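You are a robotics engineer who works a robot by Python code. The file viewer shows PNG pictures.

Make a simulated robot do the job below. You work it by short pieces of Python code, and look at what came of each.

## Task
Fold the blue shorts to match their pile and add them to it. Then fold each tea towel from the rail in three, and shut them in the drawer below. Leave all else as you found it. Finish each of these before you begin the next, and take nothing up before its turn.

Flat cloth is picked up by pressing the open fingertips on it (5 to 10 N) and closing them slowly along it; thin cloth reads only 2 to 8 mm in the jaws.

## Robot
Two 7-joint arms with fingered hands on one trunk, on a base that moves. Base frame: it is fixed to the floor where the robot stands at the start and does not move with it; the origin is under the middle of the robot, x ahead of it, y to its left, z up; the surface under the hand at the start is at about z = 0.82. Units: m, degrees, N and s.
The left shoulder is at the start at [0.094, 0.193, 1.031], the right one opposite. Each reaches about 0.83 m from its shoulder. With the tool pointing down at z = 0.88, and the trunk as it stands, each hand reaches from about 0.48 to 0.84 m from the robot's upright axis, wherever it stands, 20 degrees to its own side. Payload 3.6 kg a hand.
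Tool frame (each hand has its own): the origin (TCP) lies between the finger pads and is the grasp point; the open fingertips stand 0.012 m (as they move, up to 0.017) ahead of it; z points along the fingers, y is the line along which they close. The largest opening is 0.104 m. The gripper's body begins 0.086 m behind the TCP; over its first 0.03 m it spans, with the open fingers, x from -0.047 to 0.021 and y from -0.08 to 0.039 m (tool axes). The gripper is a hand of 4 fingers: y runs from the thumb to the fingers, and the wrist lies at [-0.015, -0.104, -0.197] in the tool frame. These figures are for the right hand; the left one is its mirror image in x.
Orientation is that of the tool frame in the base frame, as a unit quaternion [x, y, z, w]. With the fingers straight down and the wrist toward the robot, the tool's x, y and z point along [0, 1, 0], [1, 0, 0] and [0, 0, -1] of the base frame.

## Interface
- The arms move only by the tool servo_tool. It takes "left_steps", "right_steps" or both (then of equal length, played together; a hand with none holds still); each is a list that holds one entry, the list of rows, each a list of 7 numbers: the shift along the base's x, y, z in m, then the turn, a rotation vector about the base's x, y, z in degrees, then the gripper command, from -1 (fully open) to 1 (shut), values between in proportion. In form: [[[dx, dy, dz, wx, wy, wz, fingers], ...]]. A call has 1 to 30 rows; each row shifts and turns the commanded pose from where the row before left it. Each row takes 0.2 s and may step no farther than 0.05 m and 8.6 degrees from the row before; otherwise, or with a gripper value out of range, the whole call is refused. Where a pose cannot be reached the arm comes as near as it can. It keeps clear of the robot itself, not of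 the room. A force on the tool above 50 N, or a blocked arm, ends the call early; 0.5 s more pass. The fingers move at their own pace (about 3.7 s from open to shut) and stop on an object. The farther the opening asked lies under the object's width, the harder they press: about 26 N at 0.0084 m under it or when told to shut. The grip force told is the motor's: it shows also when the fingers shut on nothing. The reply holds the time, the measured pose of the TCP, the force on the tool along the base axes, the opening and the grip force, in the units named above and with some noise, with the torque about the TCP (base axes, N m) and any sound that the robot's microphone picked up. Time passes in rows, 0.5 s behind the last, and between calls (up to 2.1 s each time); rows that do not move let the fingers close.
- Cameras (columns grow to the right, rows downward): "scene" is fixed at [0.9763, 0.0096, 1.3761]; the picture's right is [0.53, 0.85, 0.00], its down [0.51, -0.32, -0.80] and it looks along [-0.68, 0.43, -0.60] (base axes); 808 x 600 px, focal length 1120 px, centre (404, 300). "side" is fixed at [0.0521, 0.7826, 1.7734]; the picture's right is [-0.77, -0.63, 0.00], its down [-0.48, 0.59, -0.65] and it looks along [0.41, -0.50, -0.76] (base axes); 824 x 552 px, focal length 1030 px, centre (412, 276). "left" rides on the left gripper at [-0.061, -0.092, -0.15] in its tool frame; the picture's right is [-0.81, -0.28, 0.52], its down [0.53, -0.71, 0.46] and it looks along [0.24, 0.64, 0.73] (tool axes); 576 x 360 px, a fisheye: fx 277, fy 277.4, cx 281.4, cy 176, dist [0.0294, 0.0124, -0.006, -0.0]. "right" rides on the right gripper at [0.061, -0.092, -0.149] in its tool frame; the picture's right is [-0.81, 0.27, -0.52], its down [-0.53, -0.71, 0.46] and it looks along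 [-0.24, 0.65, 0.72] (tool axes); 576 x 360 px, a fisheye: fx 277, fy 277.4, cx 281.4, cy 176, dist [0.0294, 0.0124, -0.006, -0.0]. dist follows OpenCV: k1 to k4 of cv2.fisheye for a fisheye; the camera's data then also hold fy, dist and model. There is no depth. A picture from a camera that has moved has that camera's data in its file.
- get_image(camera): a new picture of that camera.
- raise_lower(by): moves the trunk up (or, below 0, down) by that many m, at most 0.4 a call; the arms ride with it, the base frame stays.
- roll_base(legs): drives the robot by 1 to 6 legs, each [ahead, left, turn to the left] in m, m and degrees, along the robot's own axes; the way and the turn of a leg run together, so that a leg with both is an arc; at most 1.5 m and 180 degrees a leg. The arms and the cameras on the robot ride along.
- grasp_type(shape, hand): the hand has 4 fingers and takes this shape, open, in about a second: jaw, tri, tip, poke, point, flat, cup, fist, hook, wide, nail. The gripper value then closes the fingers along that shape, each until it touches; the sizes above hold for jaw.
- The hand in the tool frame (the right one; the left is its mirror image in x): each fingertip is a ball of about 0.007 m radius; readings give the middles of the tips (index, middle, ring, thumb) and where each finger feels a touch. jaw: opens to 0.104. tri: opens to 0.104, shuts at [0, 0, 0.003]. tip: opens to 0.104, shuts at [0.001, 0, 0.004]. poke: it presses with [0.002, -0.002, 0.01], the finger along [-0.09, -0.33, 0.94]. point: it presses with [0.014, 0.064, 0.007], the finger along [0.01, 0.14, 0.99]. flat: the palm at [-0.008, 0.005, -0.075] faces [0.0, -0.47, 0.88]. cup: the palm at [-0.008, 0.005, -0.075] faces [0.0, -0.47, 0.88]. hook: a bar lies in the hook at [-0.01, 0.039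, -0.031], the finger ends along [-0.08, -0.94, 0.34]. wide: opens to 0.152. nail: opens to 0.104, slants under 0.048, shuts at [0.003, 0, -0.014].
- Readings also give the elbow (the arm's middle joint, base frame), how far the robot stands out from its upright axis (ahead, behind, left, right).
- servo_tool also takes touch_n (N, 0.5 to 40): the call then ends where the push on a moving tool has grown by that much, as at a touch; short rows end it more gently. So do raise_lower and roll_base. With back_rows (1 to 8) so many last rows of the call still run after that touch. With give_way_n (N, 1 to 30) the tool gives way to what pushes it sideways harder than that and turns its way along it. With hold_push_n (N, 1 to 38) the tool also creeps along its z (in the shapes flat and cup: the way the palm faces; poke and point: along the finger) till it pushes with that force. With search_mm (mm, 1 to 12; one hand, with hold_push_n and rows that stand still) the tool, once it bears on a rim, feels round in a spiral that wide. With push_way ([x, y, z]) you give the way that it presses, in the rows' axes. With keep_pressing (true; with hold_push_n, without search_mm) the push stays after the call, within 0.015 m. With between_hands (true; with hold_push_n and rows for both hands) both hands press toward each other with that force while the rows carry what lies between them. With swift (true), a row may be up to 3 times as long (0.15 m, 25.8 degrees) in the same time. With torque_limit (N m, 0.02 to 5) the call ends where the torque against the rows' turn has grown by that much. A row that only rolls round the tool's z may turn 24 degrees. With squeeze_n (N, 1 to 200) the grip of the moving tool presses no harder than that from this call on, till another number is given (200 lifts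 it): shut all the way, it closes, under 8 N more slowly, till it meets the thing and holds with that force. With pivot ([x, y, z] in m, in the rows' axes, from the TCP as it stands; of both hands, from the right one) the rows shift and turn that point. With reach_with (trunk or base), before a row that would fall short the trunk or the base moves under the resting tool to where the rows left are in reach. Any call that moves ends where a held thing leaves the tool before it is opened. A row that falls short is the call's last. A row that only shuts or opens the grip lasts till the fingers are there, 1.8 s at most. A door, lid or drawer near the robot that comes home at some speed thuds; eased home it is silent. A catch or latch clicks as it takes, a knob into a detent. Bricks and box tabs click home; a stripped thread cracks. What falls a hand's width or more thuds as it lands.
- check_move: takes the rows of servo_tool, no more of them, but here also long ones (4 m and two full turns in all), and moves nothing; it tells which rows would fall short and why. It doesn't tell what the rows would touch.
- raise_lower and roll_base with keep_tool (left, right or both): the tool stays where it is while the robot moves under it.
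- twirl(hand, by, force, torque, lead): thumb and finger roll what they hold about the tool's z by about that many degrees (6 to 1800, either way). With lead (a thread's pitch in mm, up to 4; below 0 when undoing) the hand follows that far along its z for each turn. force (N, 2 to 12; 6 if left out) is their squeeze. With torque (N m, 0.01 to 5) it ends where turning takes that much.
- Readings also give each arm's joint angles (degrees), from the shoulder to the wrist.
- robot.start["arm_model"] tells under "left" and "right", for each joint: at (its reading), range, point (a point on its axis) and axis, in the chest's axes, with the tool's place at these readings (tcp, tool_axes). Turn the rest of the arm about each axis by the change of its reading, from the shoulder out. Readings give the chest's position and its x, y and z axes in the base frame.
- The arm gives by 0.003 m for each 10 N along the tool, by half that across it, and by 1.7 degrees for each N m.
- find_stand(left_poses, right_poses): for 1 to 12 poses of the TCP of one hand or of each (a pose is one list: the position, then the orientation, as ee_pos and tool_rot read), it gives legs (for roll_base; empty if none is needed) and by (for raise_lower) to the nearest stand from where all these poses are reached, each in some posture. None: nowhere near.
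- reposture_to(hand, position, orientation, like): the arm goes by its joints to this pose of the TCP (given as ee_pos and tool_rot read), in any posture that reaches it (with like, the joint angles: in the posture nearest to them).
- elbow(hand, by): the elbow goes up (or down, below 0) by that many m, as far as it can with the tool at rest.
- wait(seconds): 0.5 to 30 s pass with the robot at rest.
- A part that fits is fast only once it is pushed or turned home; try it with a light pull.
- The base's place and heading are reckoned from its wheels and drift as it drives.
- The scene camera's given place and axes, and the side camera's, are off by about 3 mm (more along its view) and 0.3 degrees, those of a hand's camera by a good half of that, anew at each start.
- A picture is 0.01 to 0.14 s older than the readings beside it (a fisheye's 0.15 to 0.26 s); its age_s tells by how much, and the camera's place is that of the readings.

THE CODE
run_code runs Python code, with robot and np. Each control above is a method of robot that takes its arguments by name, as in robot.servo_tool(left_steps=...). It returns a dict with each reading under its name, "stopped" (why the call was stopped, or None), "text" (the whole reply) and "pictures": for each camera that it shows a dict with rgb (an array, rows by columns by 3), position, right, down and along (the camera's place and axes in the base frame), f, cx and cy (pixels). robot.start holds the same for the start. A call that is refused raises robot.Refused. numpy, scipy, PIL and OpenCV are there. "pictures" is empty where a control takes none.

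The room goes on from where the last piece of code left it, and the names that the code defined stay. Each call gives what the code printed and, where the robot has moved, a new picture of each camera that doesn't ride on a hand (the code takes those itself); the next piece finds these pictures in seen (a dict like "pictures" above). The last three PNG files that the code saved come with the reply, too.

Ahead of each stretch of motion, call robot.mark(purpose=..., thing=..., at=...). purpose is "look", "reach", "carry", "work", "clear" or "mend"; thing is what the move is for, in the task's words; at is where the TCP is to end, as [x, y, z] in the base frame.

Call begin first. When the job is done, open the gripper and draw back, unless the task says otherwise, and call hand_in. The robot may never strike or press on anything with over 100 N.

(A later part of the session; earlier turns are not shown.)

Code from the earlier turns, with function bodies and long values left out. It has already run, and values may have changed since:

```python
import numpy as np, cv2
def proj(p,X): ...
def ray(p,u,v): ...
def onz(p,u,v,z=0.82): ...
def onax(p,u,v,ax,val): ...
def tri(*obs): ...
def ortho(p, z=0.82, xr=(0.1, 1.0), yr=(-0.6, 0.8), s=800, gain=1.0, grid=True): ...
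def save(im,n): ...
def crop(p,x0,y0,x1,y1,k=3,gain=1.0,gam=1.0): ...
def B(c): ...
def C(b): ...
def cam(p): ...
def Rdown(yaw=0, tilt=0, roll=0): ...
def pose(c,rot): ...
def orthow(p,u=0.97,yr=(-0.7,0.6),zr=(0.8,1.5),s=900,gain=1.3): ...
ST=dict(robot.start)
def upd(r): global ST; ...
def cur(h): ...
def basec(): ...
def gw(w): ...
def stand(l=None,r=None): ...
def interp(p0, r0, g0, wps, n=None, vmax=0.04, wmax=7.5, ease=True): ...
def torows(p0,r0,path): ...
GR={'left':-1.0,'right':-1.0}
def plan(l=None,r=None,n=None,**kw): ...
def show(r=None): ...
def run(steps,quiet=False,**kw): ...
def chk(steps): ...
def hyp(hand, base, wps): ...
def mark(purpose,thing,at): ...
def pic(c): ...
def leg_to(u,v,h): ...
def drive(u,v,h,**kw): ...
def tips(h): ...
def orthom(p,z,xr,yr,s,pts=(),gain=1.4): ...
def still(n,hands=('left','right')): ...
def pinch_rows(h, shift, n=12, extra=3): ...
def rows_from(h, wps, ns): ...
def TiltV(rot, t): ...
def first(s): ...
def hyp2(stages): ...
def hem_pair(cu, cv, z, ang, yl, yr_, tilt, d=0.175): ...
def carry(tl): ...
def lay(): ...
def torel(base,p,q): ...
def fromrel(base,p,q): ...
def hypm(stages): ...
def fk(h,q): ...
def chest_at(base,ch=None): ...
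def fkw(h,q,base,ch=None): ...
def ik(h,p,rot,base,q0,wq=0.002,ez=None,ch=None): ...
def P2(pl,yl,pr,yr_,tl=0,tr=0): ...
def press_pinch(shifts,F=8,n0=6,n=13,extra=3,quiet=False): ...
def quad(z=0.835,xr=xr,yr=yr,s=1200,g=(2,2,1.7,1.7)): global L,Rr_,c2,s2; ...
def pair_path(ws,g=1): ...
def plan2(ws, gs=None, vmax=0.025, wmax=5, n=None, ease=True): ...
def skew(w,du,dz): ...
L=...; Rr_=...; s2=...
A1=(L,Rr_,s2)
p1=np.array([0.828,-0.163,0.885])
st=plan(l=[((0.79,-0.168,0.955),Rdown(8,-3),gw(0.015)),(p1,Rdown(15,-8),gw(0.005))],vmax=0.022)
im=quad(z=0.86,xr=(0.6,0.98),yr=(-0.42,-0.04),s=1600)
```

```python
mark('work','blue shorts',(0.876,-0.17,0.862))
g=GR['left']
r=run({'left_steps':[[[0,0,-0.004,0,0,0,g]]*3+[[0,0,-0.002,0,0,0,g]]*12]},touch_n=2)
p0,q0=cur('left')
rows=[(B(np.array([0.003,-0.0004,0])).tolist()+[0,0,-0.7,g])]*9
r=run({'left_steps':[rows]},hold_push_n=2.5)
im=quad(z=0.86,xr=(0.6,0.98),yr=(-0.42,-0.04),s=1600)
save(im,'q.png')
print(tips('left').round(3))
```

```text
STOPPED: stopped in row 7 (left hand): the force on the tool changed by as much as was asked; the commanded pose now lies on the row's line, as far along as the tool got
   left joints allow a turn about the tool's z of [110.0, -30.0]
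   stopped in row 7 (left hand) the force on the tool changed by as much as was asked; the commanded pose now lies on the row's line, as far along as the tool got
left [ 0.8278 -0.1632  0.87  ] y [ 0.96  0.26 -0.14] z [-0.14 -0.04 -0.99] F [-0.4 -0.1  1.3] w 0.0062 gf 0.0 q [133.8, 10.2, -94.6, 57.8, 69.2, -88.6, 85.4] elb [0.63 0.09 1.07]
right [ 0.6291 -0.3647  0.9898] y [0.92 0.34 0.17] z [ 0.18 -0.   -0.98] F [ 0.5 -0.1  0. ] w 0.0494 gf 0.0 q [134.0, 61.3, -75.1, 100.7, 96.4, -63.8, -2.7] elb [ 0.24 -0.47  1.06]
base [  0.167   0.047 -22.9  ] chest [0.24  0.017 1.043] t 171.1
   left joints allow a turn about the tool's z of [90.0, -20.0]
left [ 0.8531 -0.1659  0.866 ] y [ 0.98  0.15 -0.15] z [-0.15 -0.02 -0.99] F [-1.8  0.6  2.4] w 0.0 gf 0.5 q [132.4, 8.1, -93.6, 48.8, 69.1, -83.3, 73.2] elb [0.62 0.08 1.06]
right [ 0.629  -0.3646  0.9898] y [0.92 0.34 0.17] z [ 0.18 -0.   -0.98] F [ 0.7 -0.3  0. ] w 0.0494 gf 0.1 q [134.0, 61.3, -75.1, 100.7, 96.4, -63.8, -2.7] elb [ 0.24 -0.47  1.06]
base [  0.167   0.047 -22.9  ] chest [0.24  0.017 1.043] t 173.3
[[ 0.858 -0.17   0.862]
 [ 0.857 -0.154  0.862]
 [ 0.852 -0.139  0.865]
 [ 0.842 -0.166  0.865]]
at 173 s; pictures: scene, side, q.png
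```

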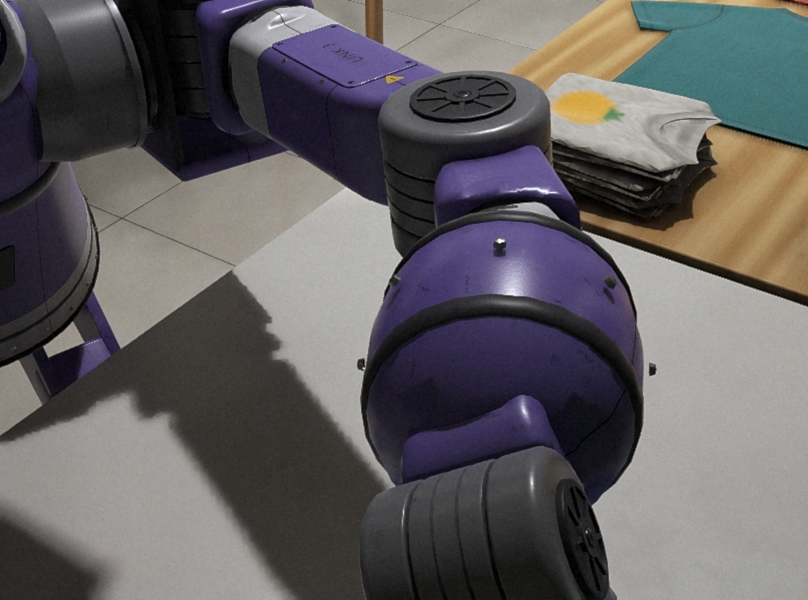

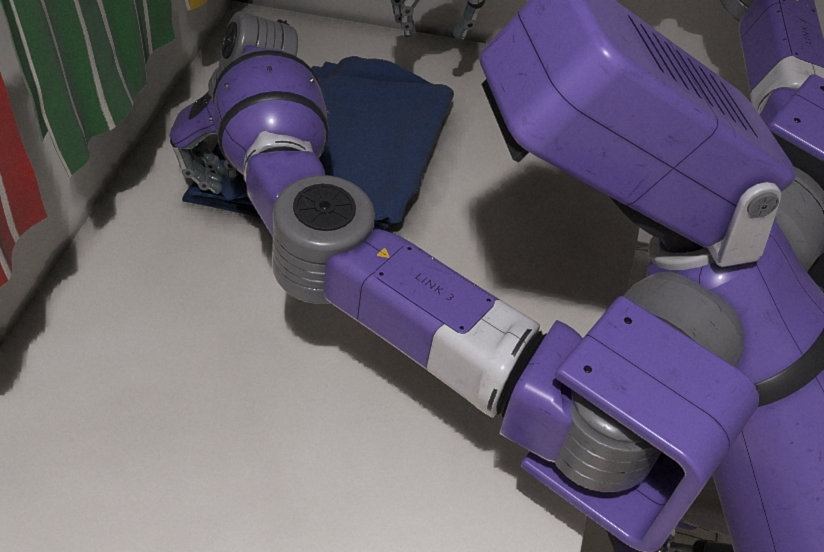

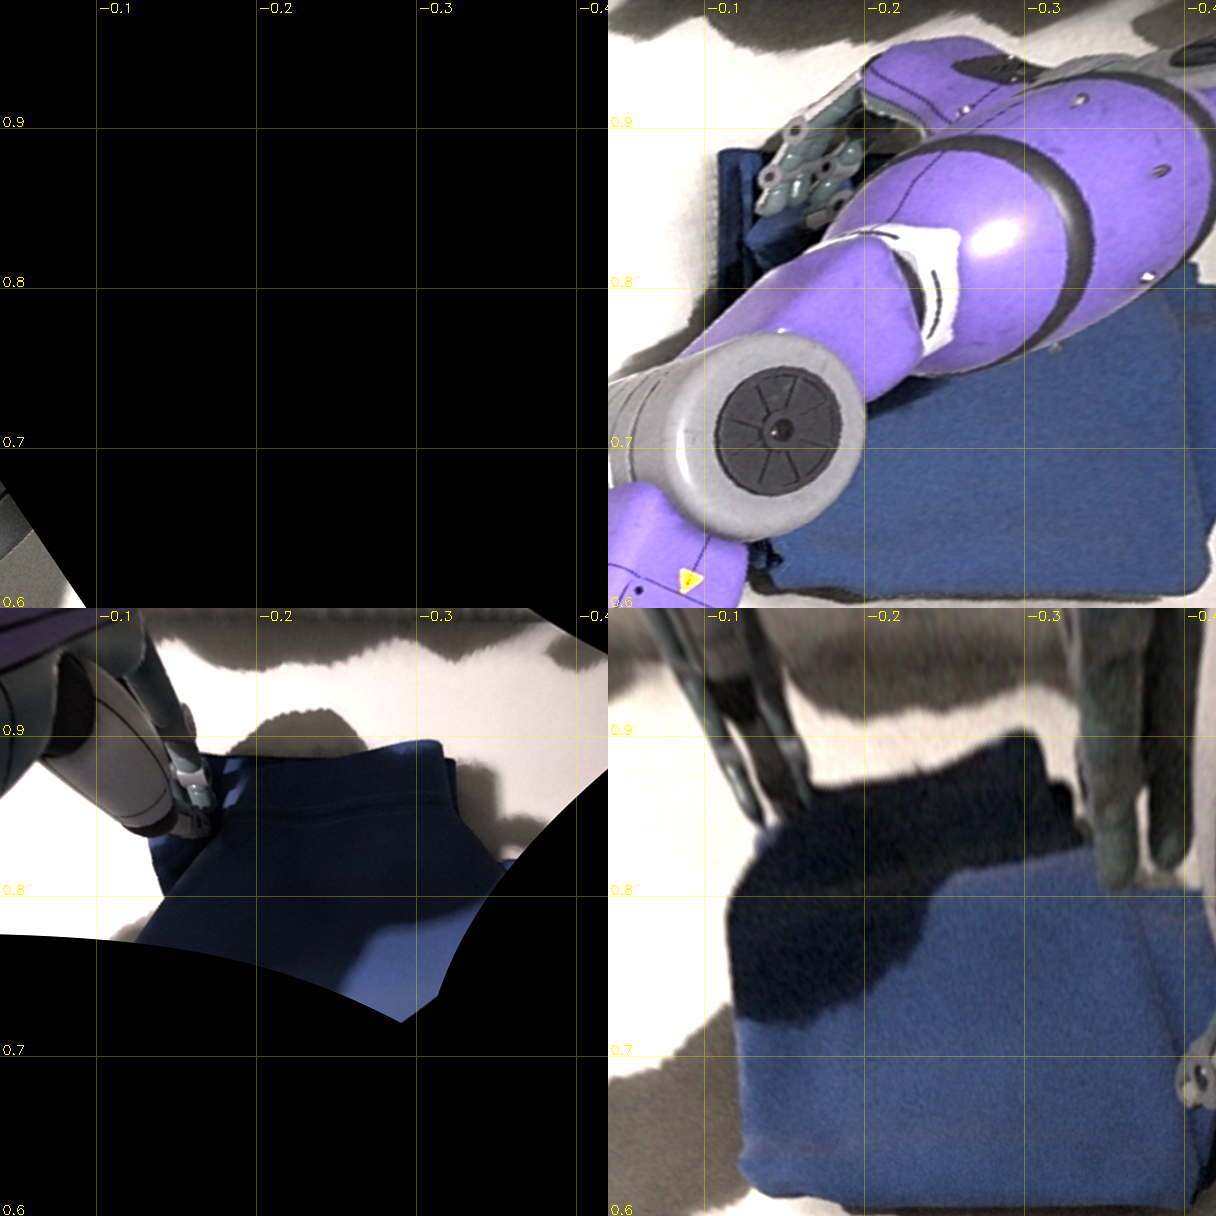

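```python
save(np.hstack([crop(A1[2],170,140,290,240,6,2.8),crop(s2,170,140,290,240,6,2.8)]),'a.png')
save(crop(L,230,80,520,330,4,3.2),'b.png')
save(crop(Rr_,110,30,300,180,6,3.2),'c.png')
```

```text
at 173 s; pictures: a.png, b.png, c.png
```

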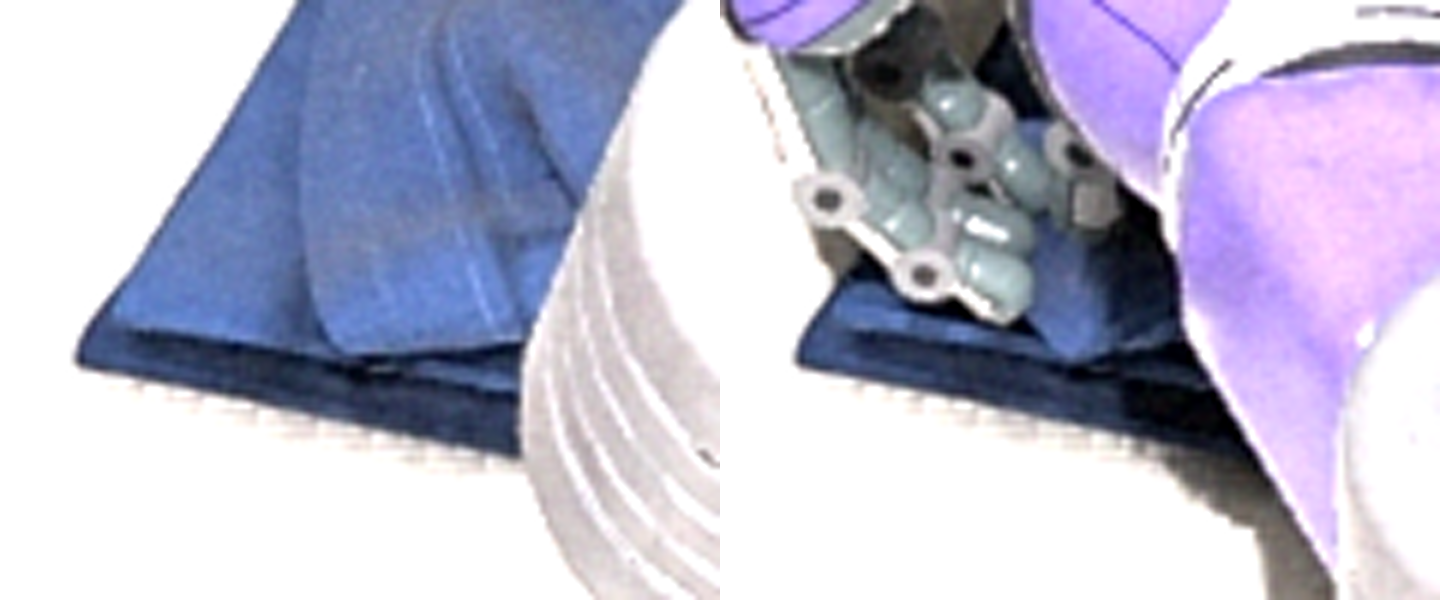

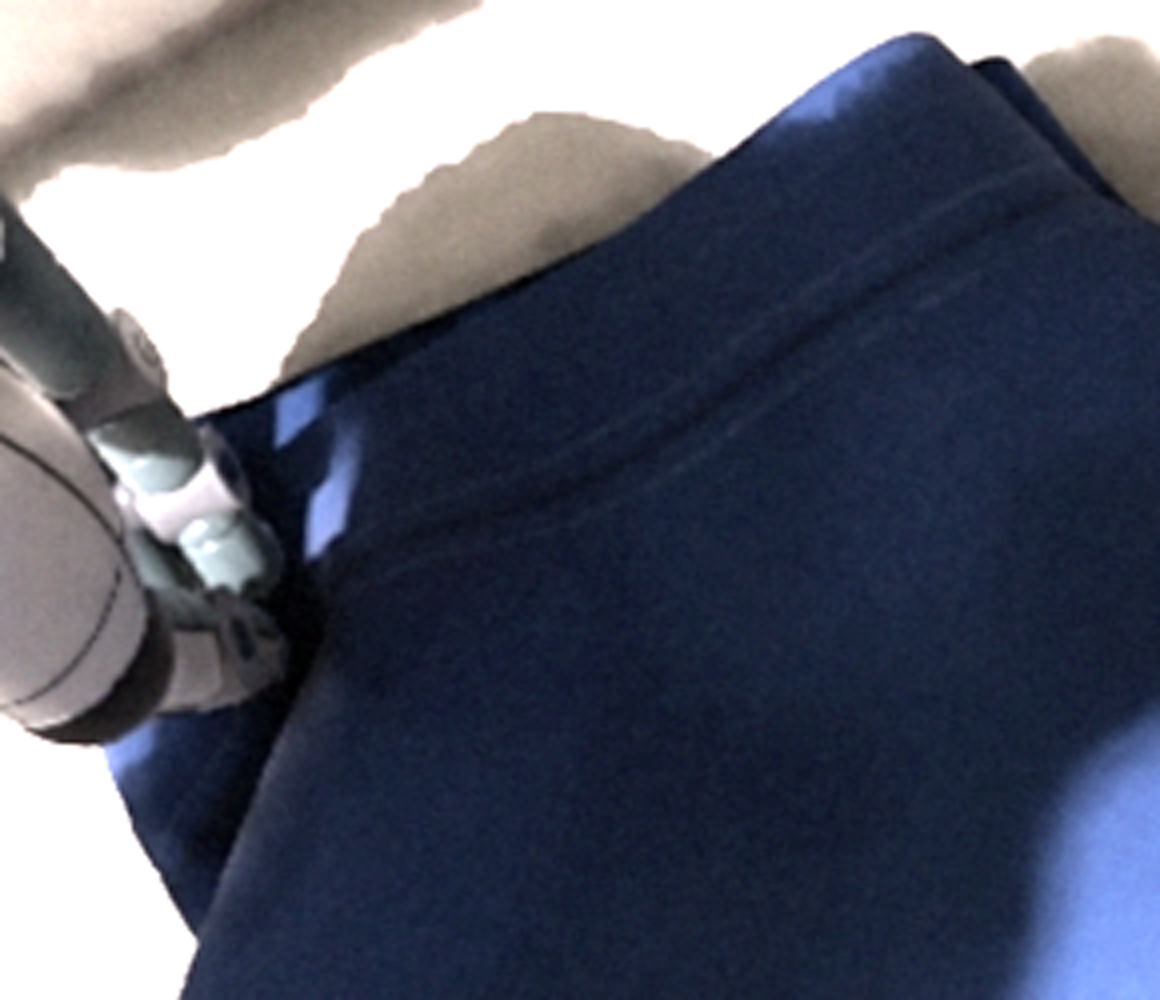

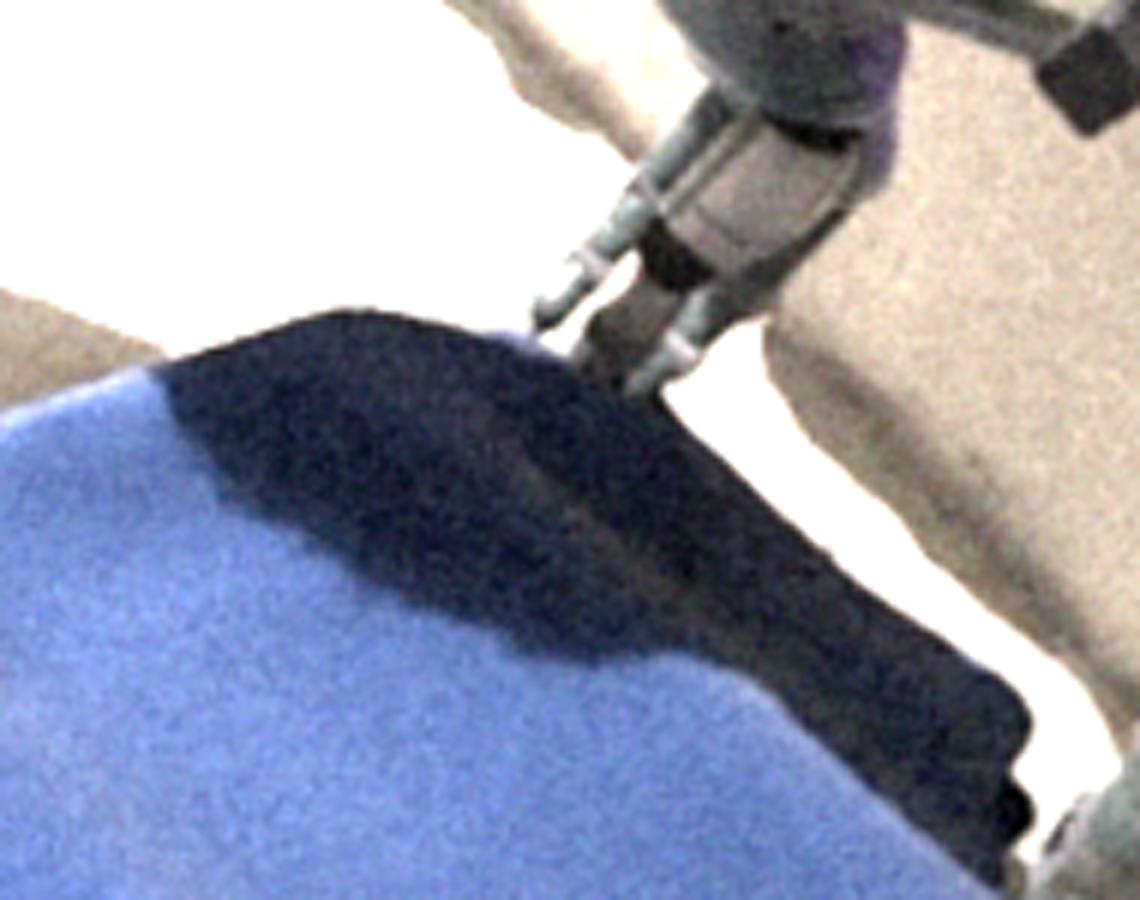

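```python
wps=[((0.848,-0.163,0.90),Rdown(5,-6),gw(0.008)),((0.80,-0.10,0.94),Rdown(-35,15),gw(0.03)),((0.765,-0.075,0.90),Rdown(-80,42),gw(0.04))]
st=plan(l=wps,vmax=0.025,wmax=7); print(len(st['left_steps'][0])); chk(st)
q=ST['left_joint angles']
for p,rot,_ in wps+[((0.76,-0.17,0.886),Rdown(-80,45),0),((0.88,-0.17,0.886),Rdown(-80,45),0)]:
    o=ik('left',np.array(p),rot,basec(),q); q=o[0]; print(o)
save(np.vstack([ortho(cam(robot.start['pictures'][k]),z=0.822,xr=(0.33,1.0),yr=(-0.35,0.45),s=900,gain=1.5) for k in ('scene','side')]),'a.png')
```

```text
21
check: every row is in reach
left fingertips at the last pose, as now bent (base frame): [[0.729, 0.235, 0.9], [0.743, 0.244, 0.9], [0.754, 0.256, 0.899], [0.728, 0.248, 0.889]]
(array([136.,  11., -93.,  55.,  69., -85.,  72.]), 0.0, array([0.62, 0.1 , 1.08]), array([ 0.76, -0.16,  1.11]))
(array([136.,  45., -90., 106.,  57., -63.,  58.]), 0.0, array([0.63, 0.28, 1.07]), array([ 0.68, -0.  ,  1.1 ]))
(array([ 79.,  53., -35., 103., 107., -38., -40.]), 0.0, array([0.56, 0.35, 0.9 ]), array([0.74, 0.13, 0.98]))
(array([ 84.,  39., -43.,  97.,  94., -31., -34.]), 0.0, array([0.59, 0.28, 0.88]), array([0.74, 0.04, 0.95]))
(array([ 95.,  24., -34.,  58., 108., -50., -63.]), 0.0, array([0.61, 0.19, 0.9 ]), array([0.86, 0.04, 0.95]))
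at 173 s; pictures: scene, side, a.png
```

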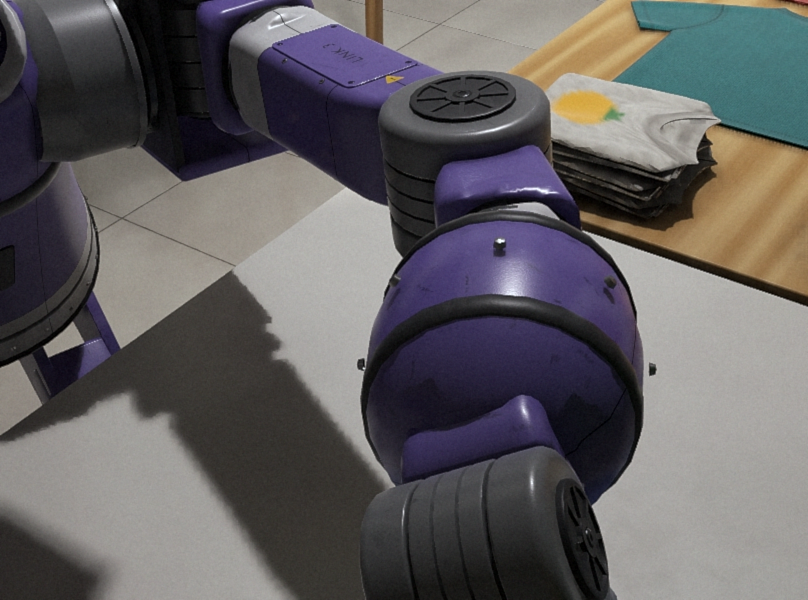

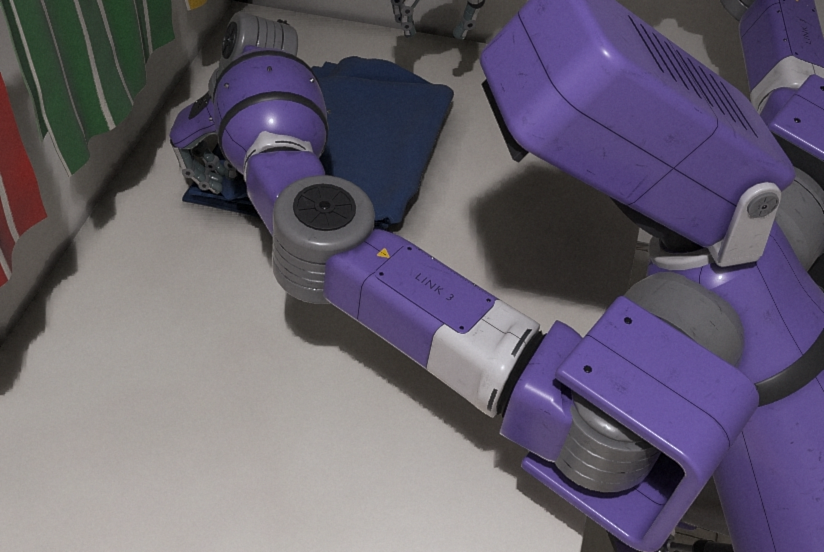

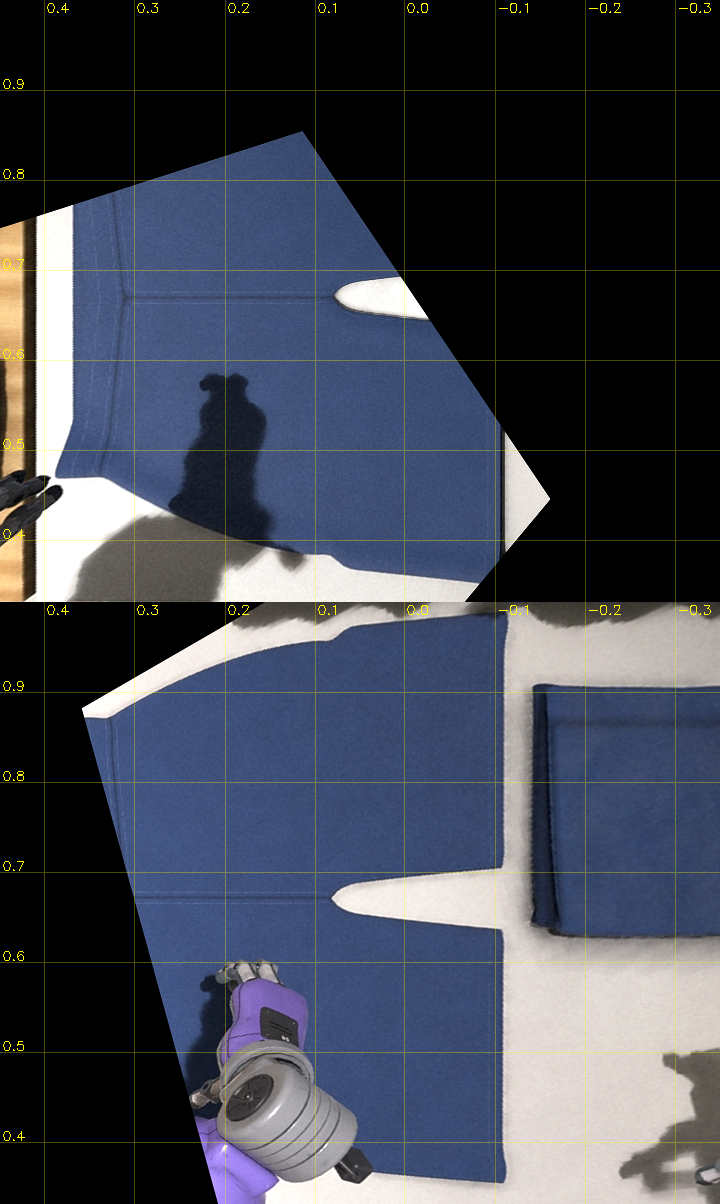

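```python
mark('mend','blue shorts',(0.765,-0.075,0.90))
wps=[((0.848,-0.163,0.90),Rdown(5,-6),gw(0.008)),((0.80,-0.10,0.94),Rdown(-35,15),gw(0.03)),((0.77,-0.07,0.925),Rdown(-70,32),gw(0.04))]
st=plan(l=wps,vmax=0.025,wmax=7); r=run(st)
L=pic('left'); s2=pic('side')
save(crop(L,200,40,576,360,3,2.0),'a.png')
```

```text
left joints allow a turn about the tool's z of [0.0, 0.0]
left [ 0.7712 -0.0703  0.9235] y [ 0.29 -0.79  0.54] z [ 0.18 -0.51 -0.84] F [-0.5 -0.6  0.5] w 0.0401 gf 0.1 q [128.5, 64.1, -92.2, 109.1, 97.5, -20.1, -6.9] elb [0.58 0.37 1.04]
right [ 0.6292 -0.3648  0.9897] y [0.92 0.34 0.17] z [ 0.18 -0.   -0.98] F [ 0.9 -0.5 -0.3] w 0.0494 gf 0.2 q [134.1, 61.2, -75.0, 100.7, 96.4, -63.9, -2.6] elb [ 0.24 -0.47  1.06]
base [  0.167   0.047 -22.9  ] chest [0.24  0.016 1.043] t 177.5
at 177 s; pictures: scene, side, a.png
```

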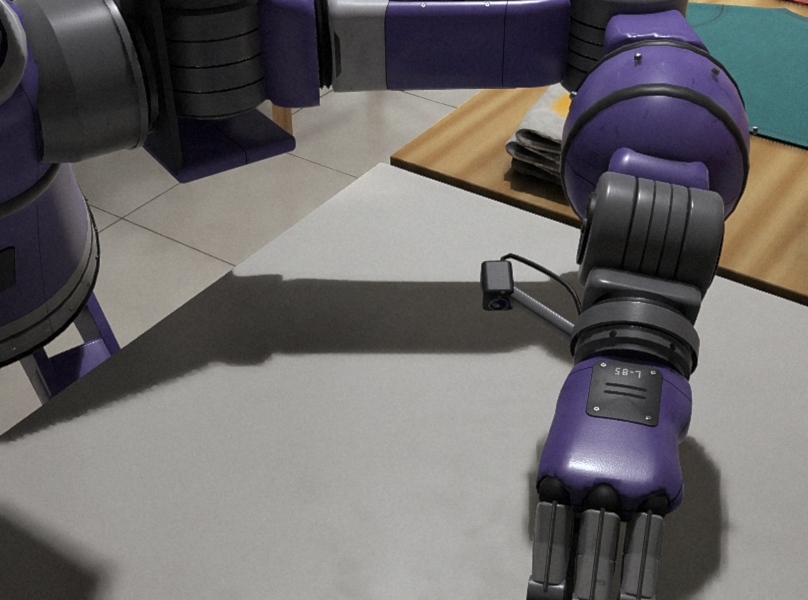

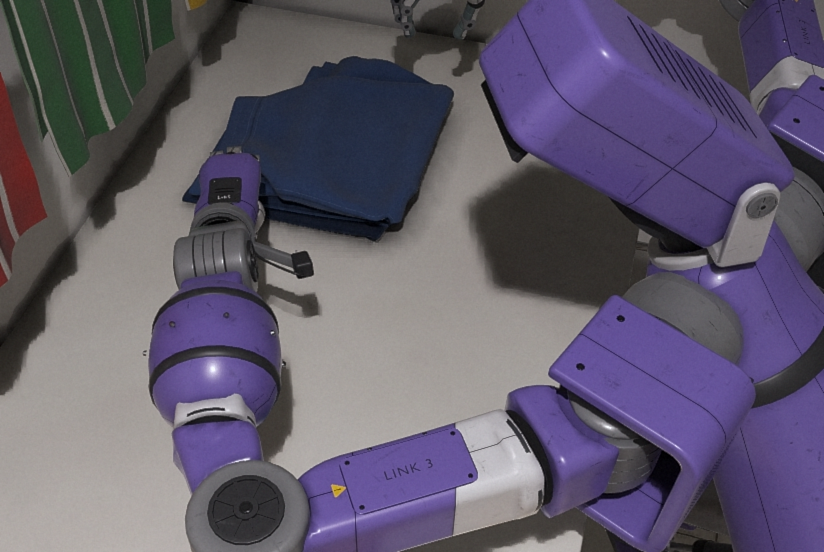

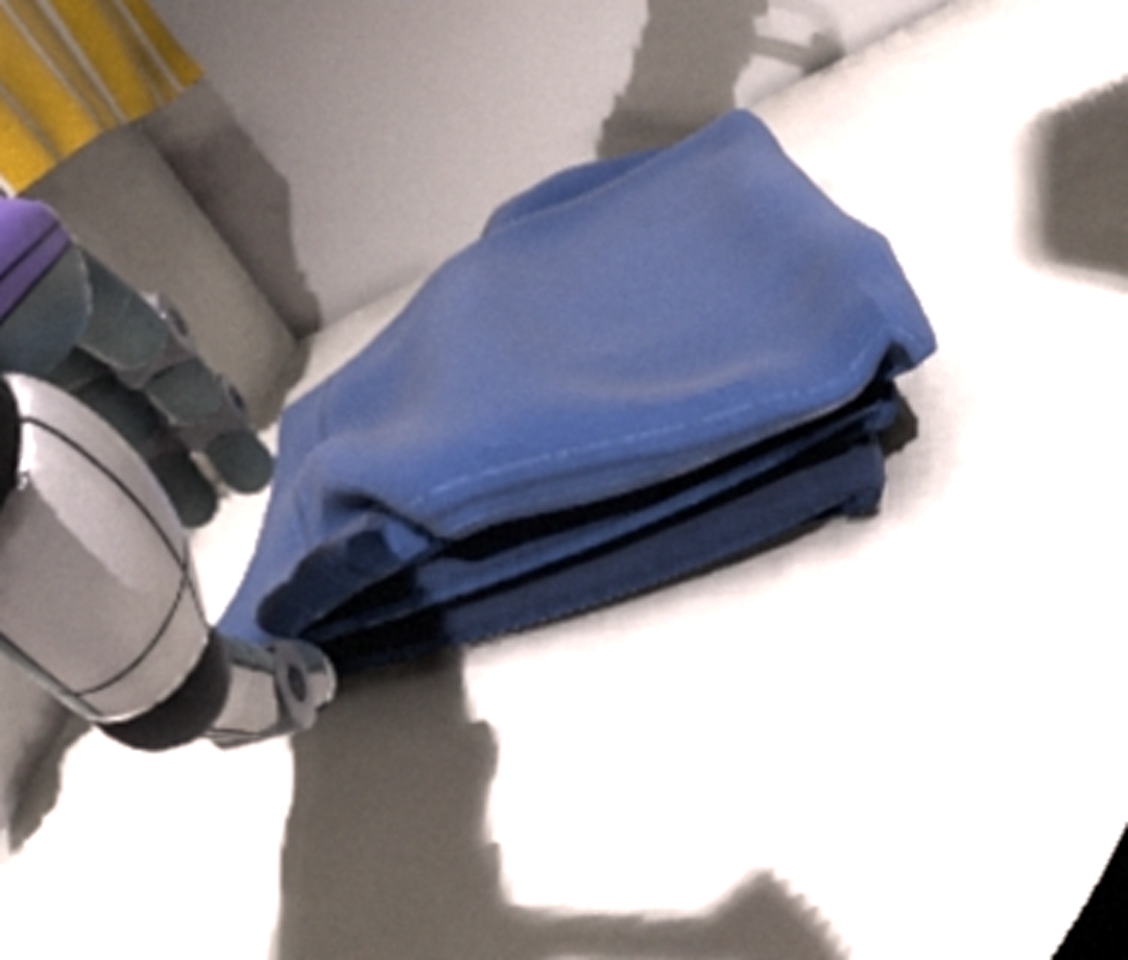

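```python
def orthos(p,v,ur,zr,s=3000,gain=2.0):
    # plane v=const seen from the left: picture right = -u, up = z
    H=int((zr[1]-zr[0])*s); W=int((ur[1]-ur[0])*s)
    us=ur[1]-(np.arange(W)+.5)/s; zs=zr[1]-(np.arange(H)+.5)/s
    X=np.stack(np.broadcast_arrays(us[None,:],v,zs[:,None]),-1)
    uv=proj(p,X).astype(np.float32); im=cv2.remap(p['rgb'],uv[...,0],uv[...,1],cv2.INTER_CUBIC)
    im=np.clip(im.astype(float)*gain,0,255).astype(np.uint8); ov=im.copy()
    for u in np.arange(np.ceil(ur[0]*50)/50,ur[1],0.02):
        c=int((ur[1]-u)*s); cv2.line(ov,(c,0),(c,H),(255,255,0),1); cv2.putText(im,f'{u:.2f}',(c+2,12),0,0.4,(255,0,0),1); cv2.putText(ov,f'{u:.2f}',(c+2,12),0,0.4,(255,0,0),1)
    for z in np.arange(np.ceil(zr[0]*50)/50,zr[1],0.02):
        r=int((zr[1]-z)*s); cv2.line(ov,(0,r),(W,r),(255,255,0),1); cv2.putText(im,f'{z:.2f}',(2,r-2),0,0.4,(255,0,0),1); cv2.putText(ov,f'{z:.2f}',(2,r-2),0,0.4,(255,0,0),1)
    return cv2.addWeighted(im,0.75,ov,0.25,0)
save(np.vstack([orthos(L,-0.137,(0.59,0.91),(0.80,0.94),4000,2.6),orthos(s2,-0.137,(0.59,0.91),(0.80,0.94),4000,2.8)]),'a.png')
save(ortho(s2,z=0.86,xr=(0.55,0.98),yr=(-0.52,-0.04),s=2000,gain=2.2),'b.png')
print(L['position']); A2=(L,s2)
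```

```text
[0.6592819  0.05773757 1.0006    ]
at 177 s; pictures: a.png, b.png
```

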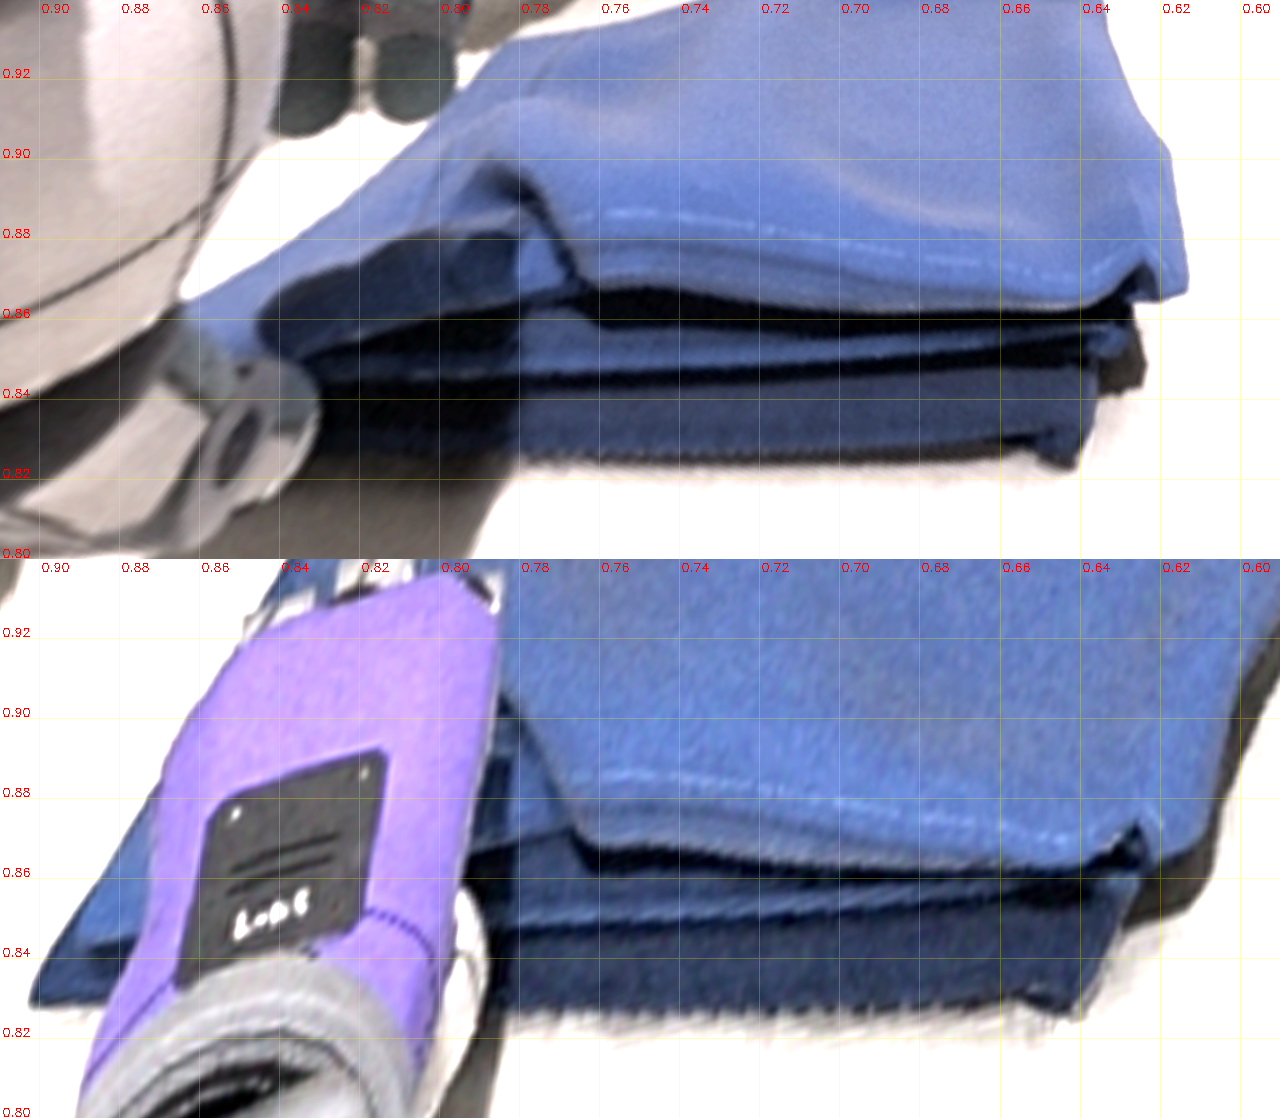

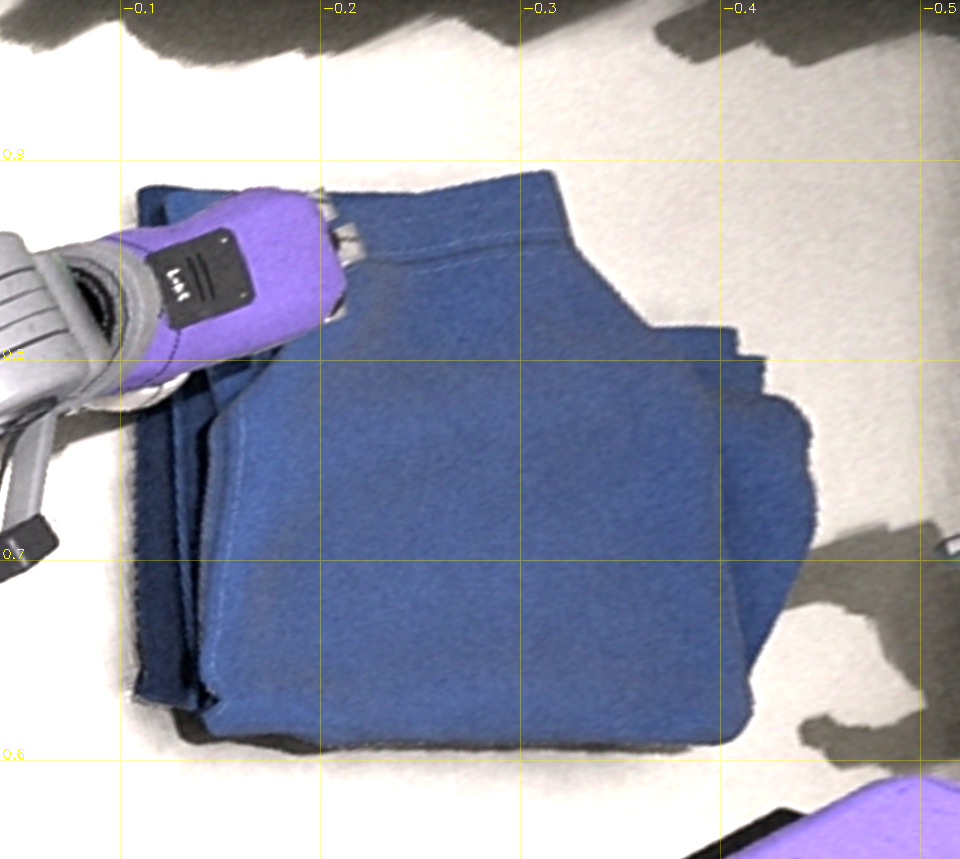

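```python
qg=Rdown(-75,35); pg=np.array([0.813,-0.149,0.868]); zg=qg.as_matrix()[:,2]
mark('mend','blue shorts',pg)
st=plan(l=[(pg-0.035*zg,qg,gw(0.04)),(pg,qg,gw(0.04))],vmax=0.014); chk(st)
r=run(st)
L=pic('left'); s2=pic('side'); Rr_=pic('right')
save(crop(L,200,100,420,320,5,2.6),'a.png'); print(tips('left').round(3))
```

```text
check: every row is in reach
left fingertips at the last pose, as now bent (base frame): [[0.814, 0.172, 0.88], [0.827, 0.182, 0.88], [0.838, 0.194, 0.882], [0.79, 0.211, 0.849]]
   left joints allow a turn about the tool's z of [100.0, 0.0]
left [ 0.813  -0.1486  0.8681] y [ 0.21 -0.79  0.57] z [ 0.15 -0.55 -0.82] F [-0.2  0.1  0.1] w 0.0401 gf 0.1 q [114.2, 46.9, -83.0, 87.9, 117.3, -19.7, -37.7] elb [0.62 0.29 0.99]
right [ 0.6293 -0.3647  0.9894] y [0.92 0.34 0.17] z [ 0.18 -0.   -0.98] F [ 0.7 -0.1 -0.4] w 0.0494 gf 0.1 q [134.1, 61.2, -75.1, 100.7, 96.4, -63.9, -2.6] elb [ 0.24 -0.47  1.06]
base [  0.167   0.047 -22.9  ] chest [0.241 0.016 1.043] t 180.4
[[ 0.813 -0.174  0.88 ]
 [ 0.829 -0.17   0.882]
 [ 0.845 -0.163  0.882]
 [ 0.807 -0.129  0.85 ]]
at 180 s; pictures: scene, side, a.png
```

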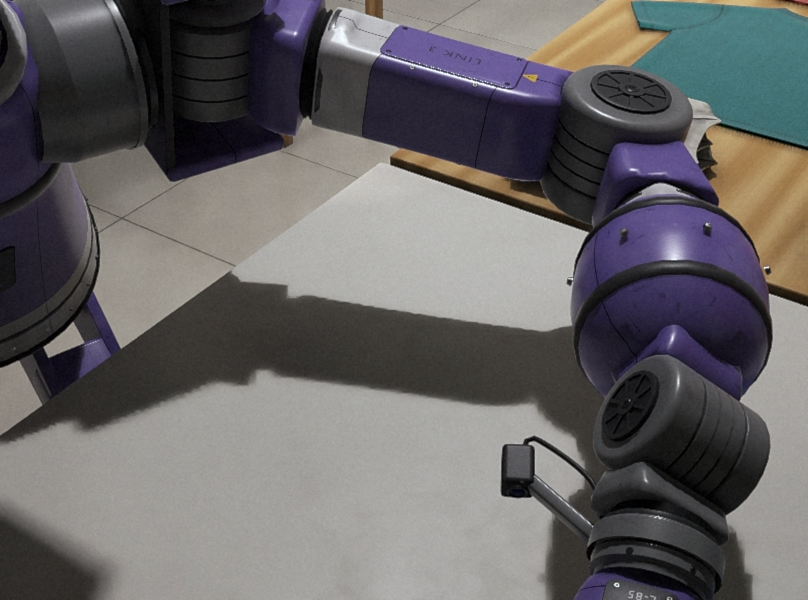

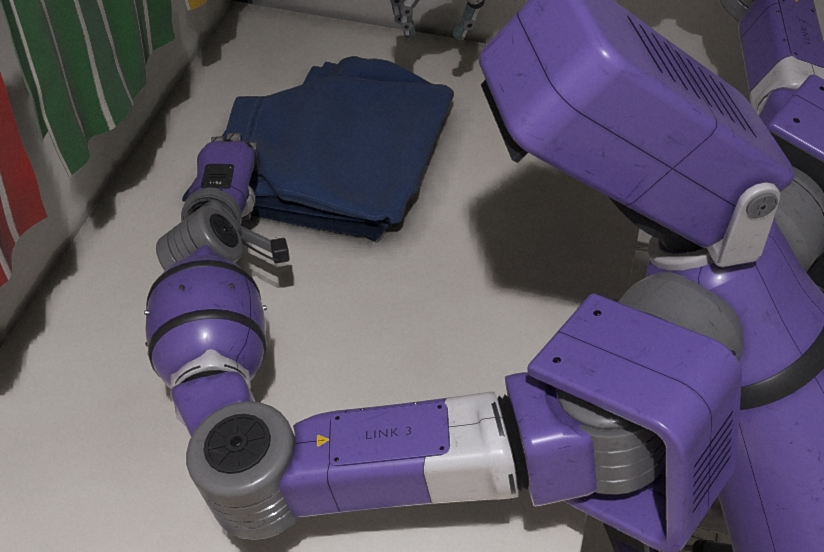

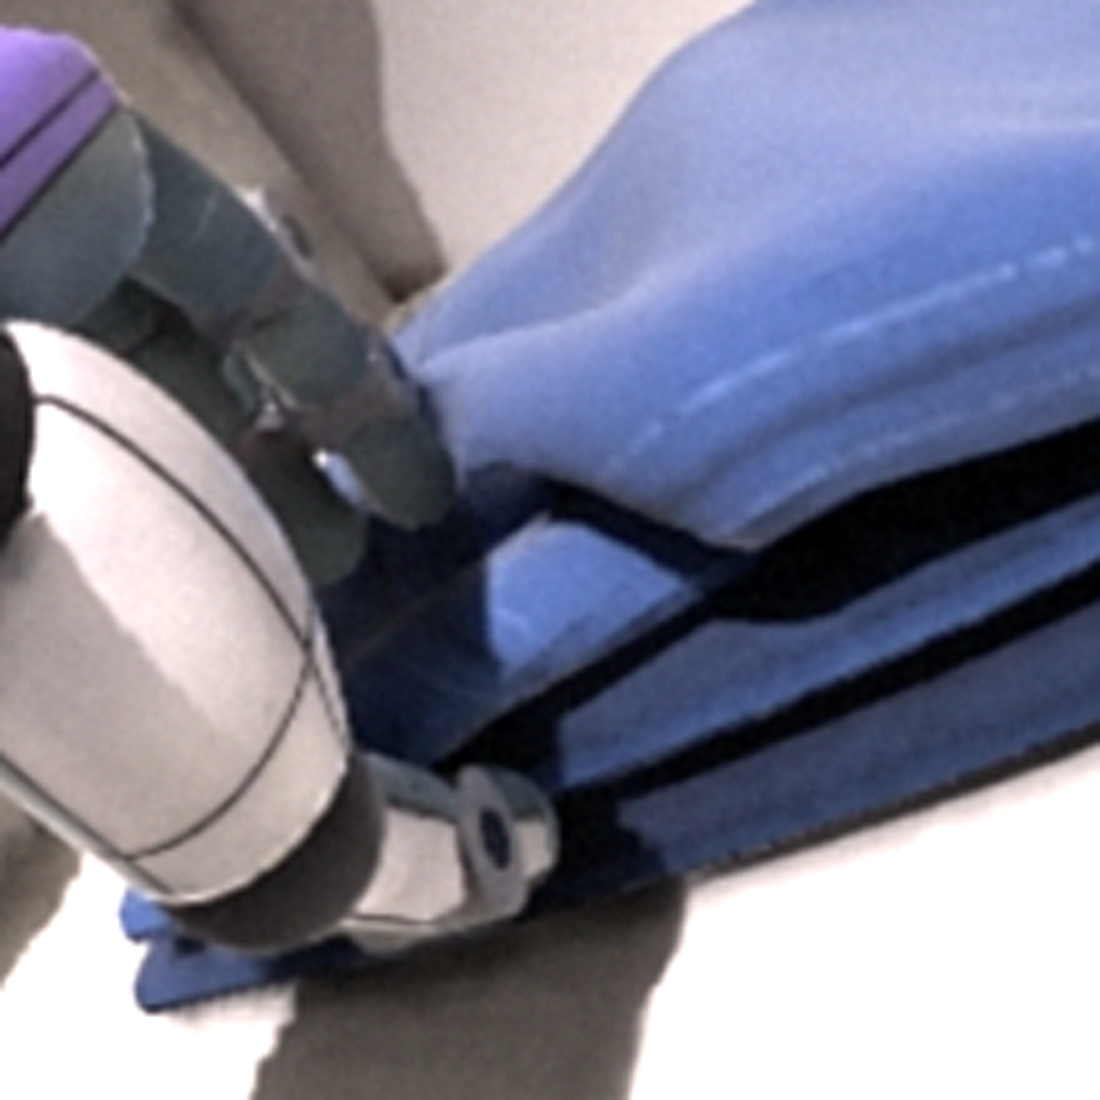

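```python
p2=pg+[0.040,-0.004,0.010]
mark('mend','blue shorts',p2)
st={'left_steps':rows_from('left',[(pg+[0,-0.002,0],qg,1),(pg+[0,-0.002,0],qg,1),(pg+[0.012,-0.002,0.012],qg,1),(p2,Rdown(-82,35),1)],[8,3,3,6])}
r=run(st)
L=pic('left'); s2=pic('side'); Rr_=pic('right')
save(crop(L,200,40,576,360,3,2.0),'a.png'); print(tips('left').round(3))
save(np.hstack([ortho(s2,z=0.86,xr=(0.55,0.98),yr=(-0.52,-0.04),s=1400,gain=2.2),ortho(Rr_,z=0.86,xr=(0.55,0.98),yr=(-0.52,-0.04),s=1400,gain=1.8)]),'b.png')
```

```text
left joints allow a turn about the tool's z of [40.0, -20.0]
left [ 0.8519 -0.1533  0.8781] y [ 0.12 -0.81  0.57] z [ 0.08 -0.57 -0.82] F [-1.2 -0.1 -0.3] w 0.0062 gf 25.8 q [109.6, 37.8, -69.1, 67.5, 128.1, -39.1, -58.0] elb [0.63 0.25 0.97]
right [ 0.6292 -0.3648  0.9897] y [0.92 0.34 0.17] z [ 0.18 -0.   -0.98] F [ 0.9 -0.1 -0.2] w 0.0494 gf 0.1 q [134.1, 61.2, -75.0, 100.7, 96.4, -63.9, -2.6] elb [ 0.24 -0.47  1.06]
base [  0.167   0.047 -22.9  ] chest [0.24  0.016 1.043] t 185.2
[[ 0.853 -0.166  0.882]
 [ 0.864 -0.161  0.881]
 [ 0.879 -0.154  0.881]
 [ 0.85  -0.152  0.877]]
at 185 s; pictures: scene, side, a.png, b.png
```

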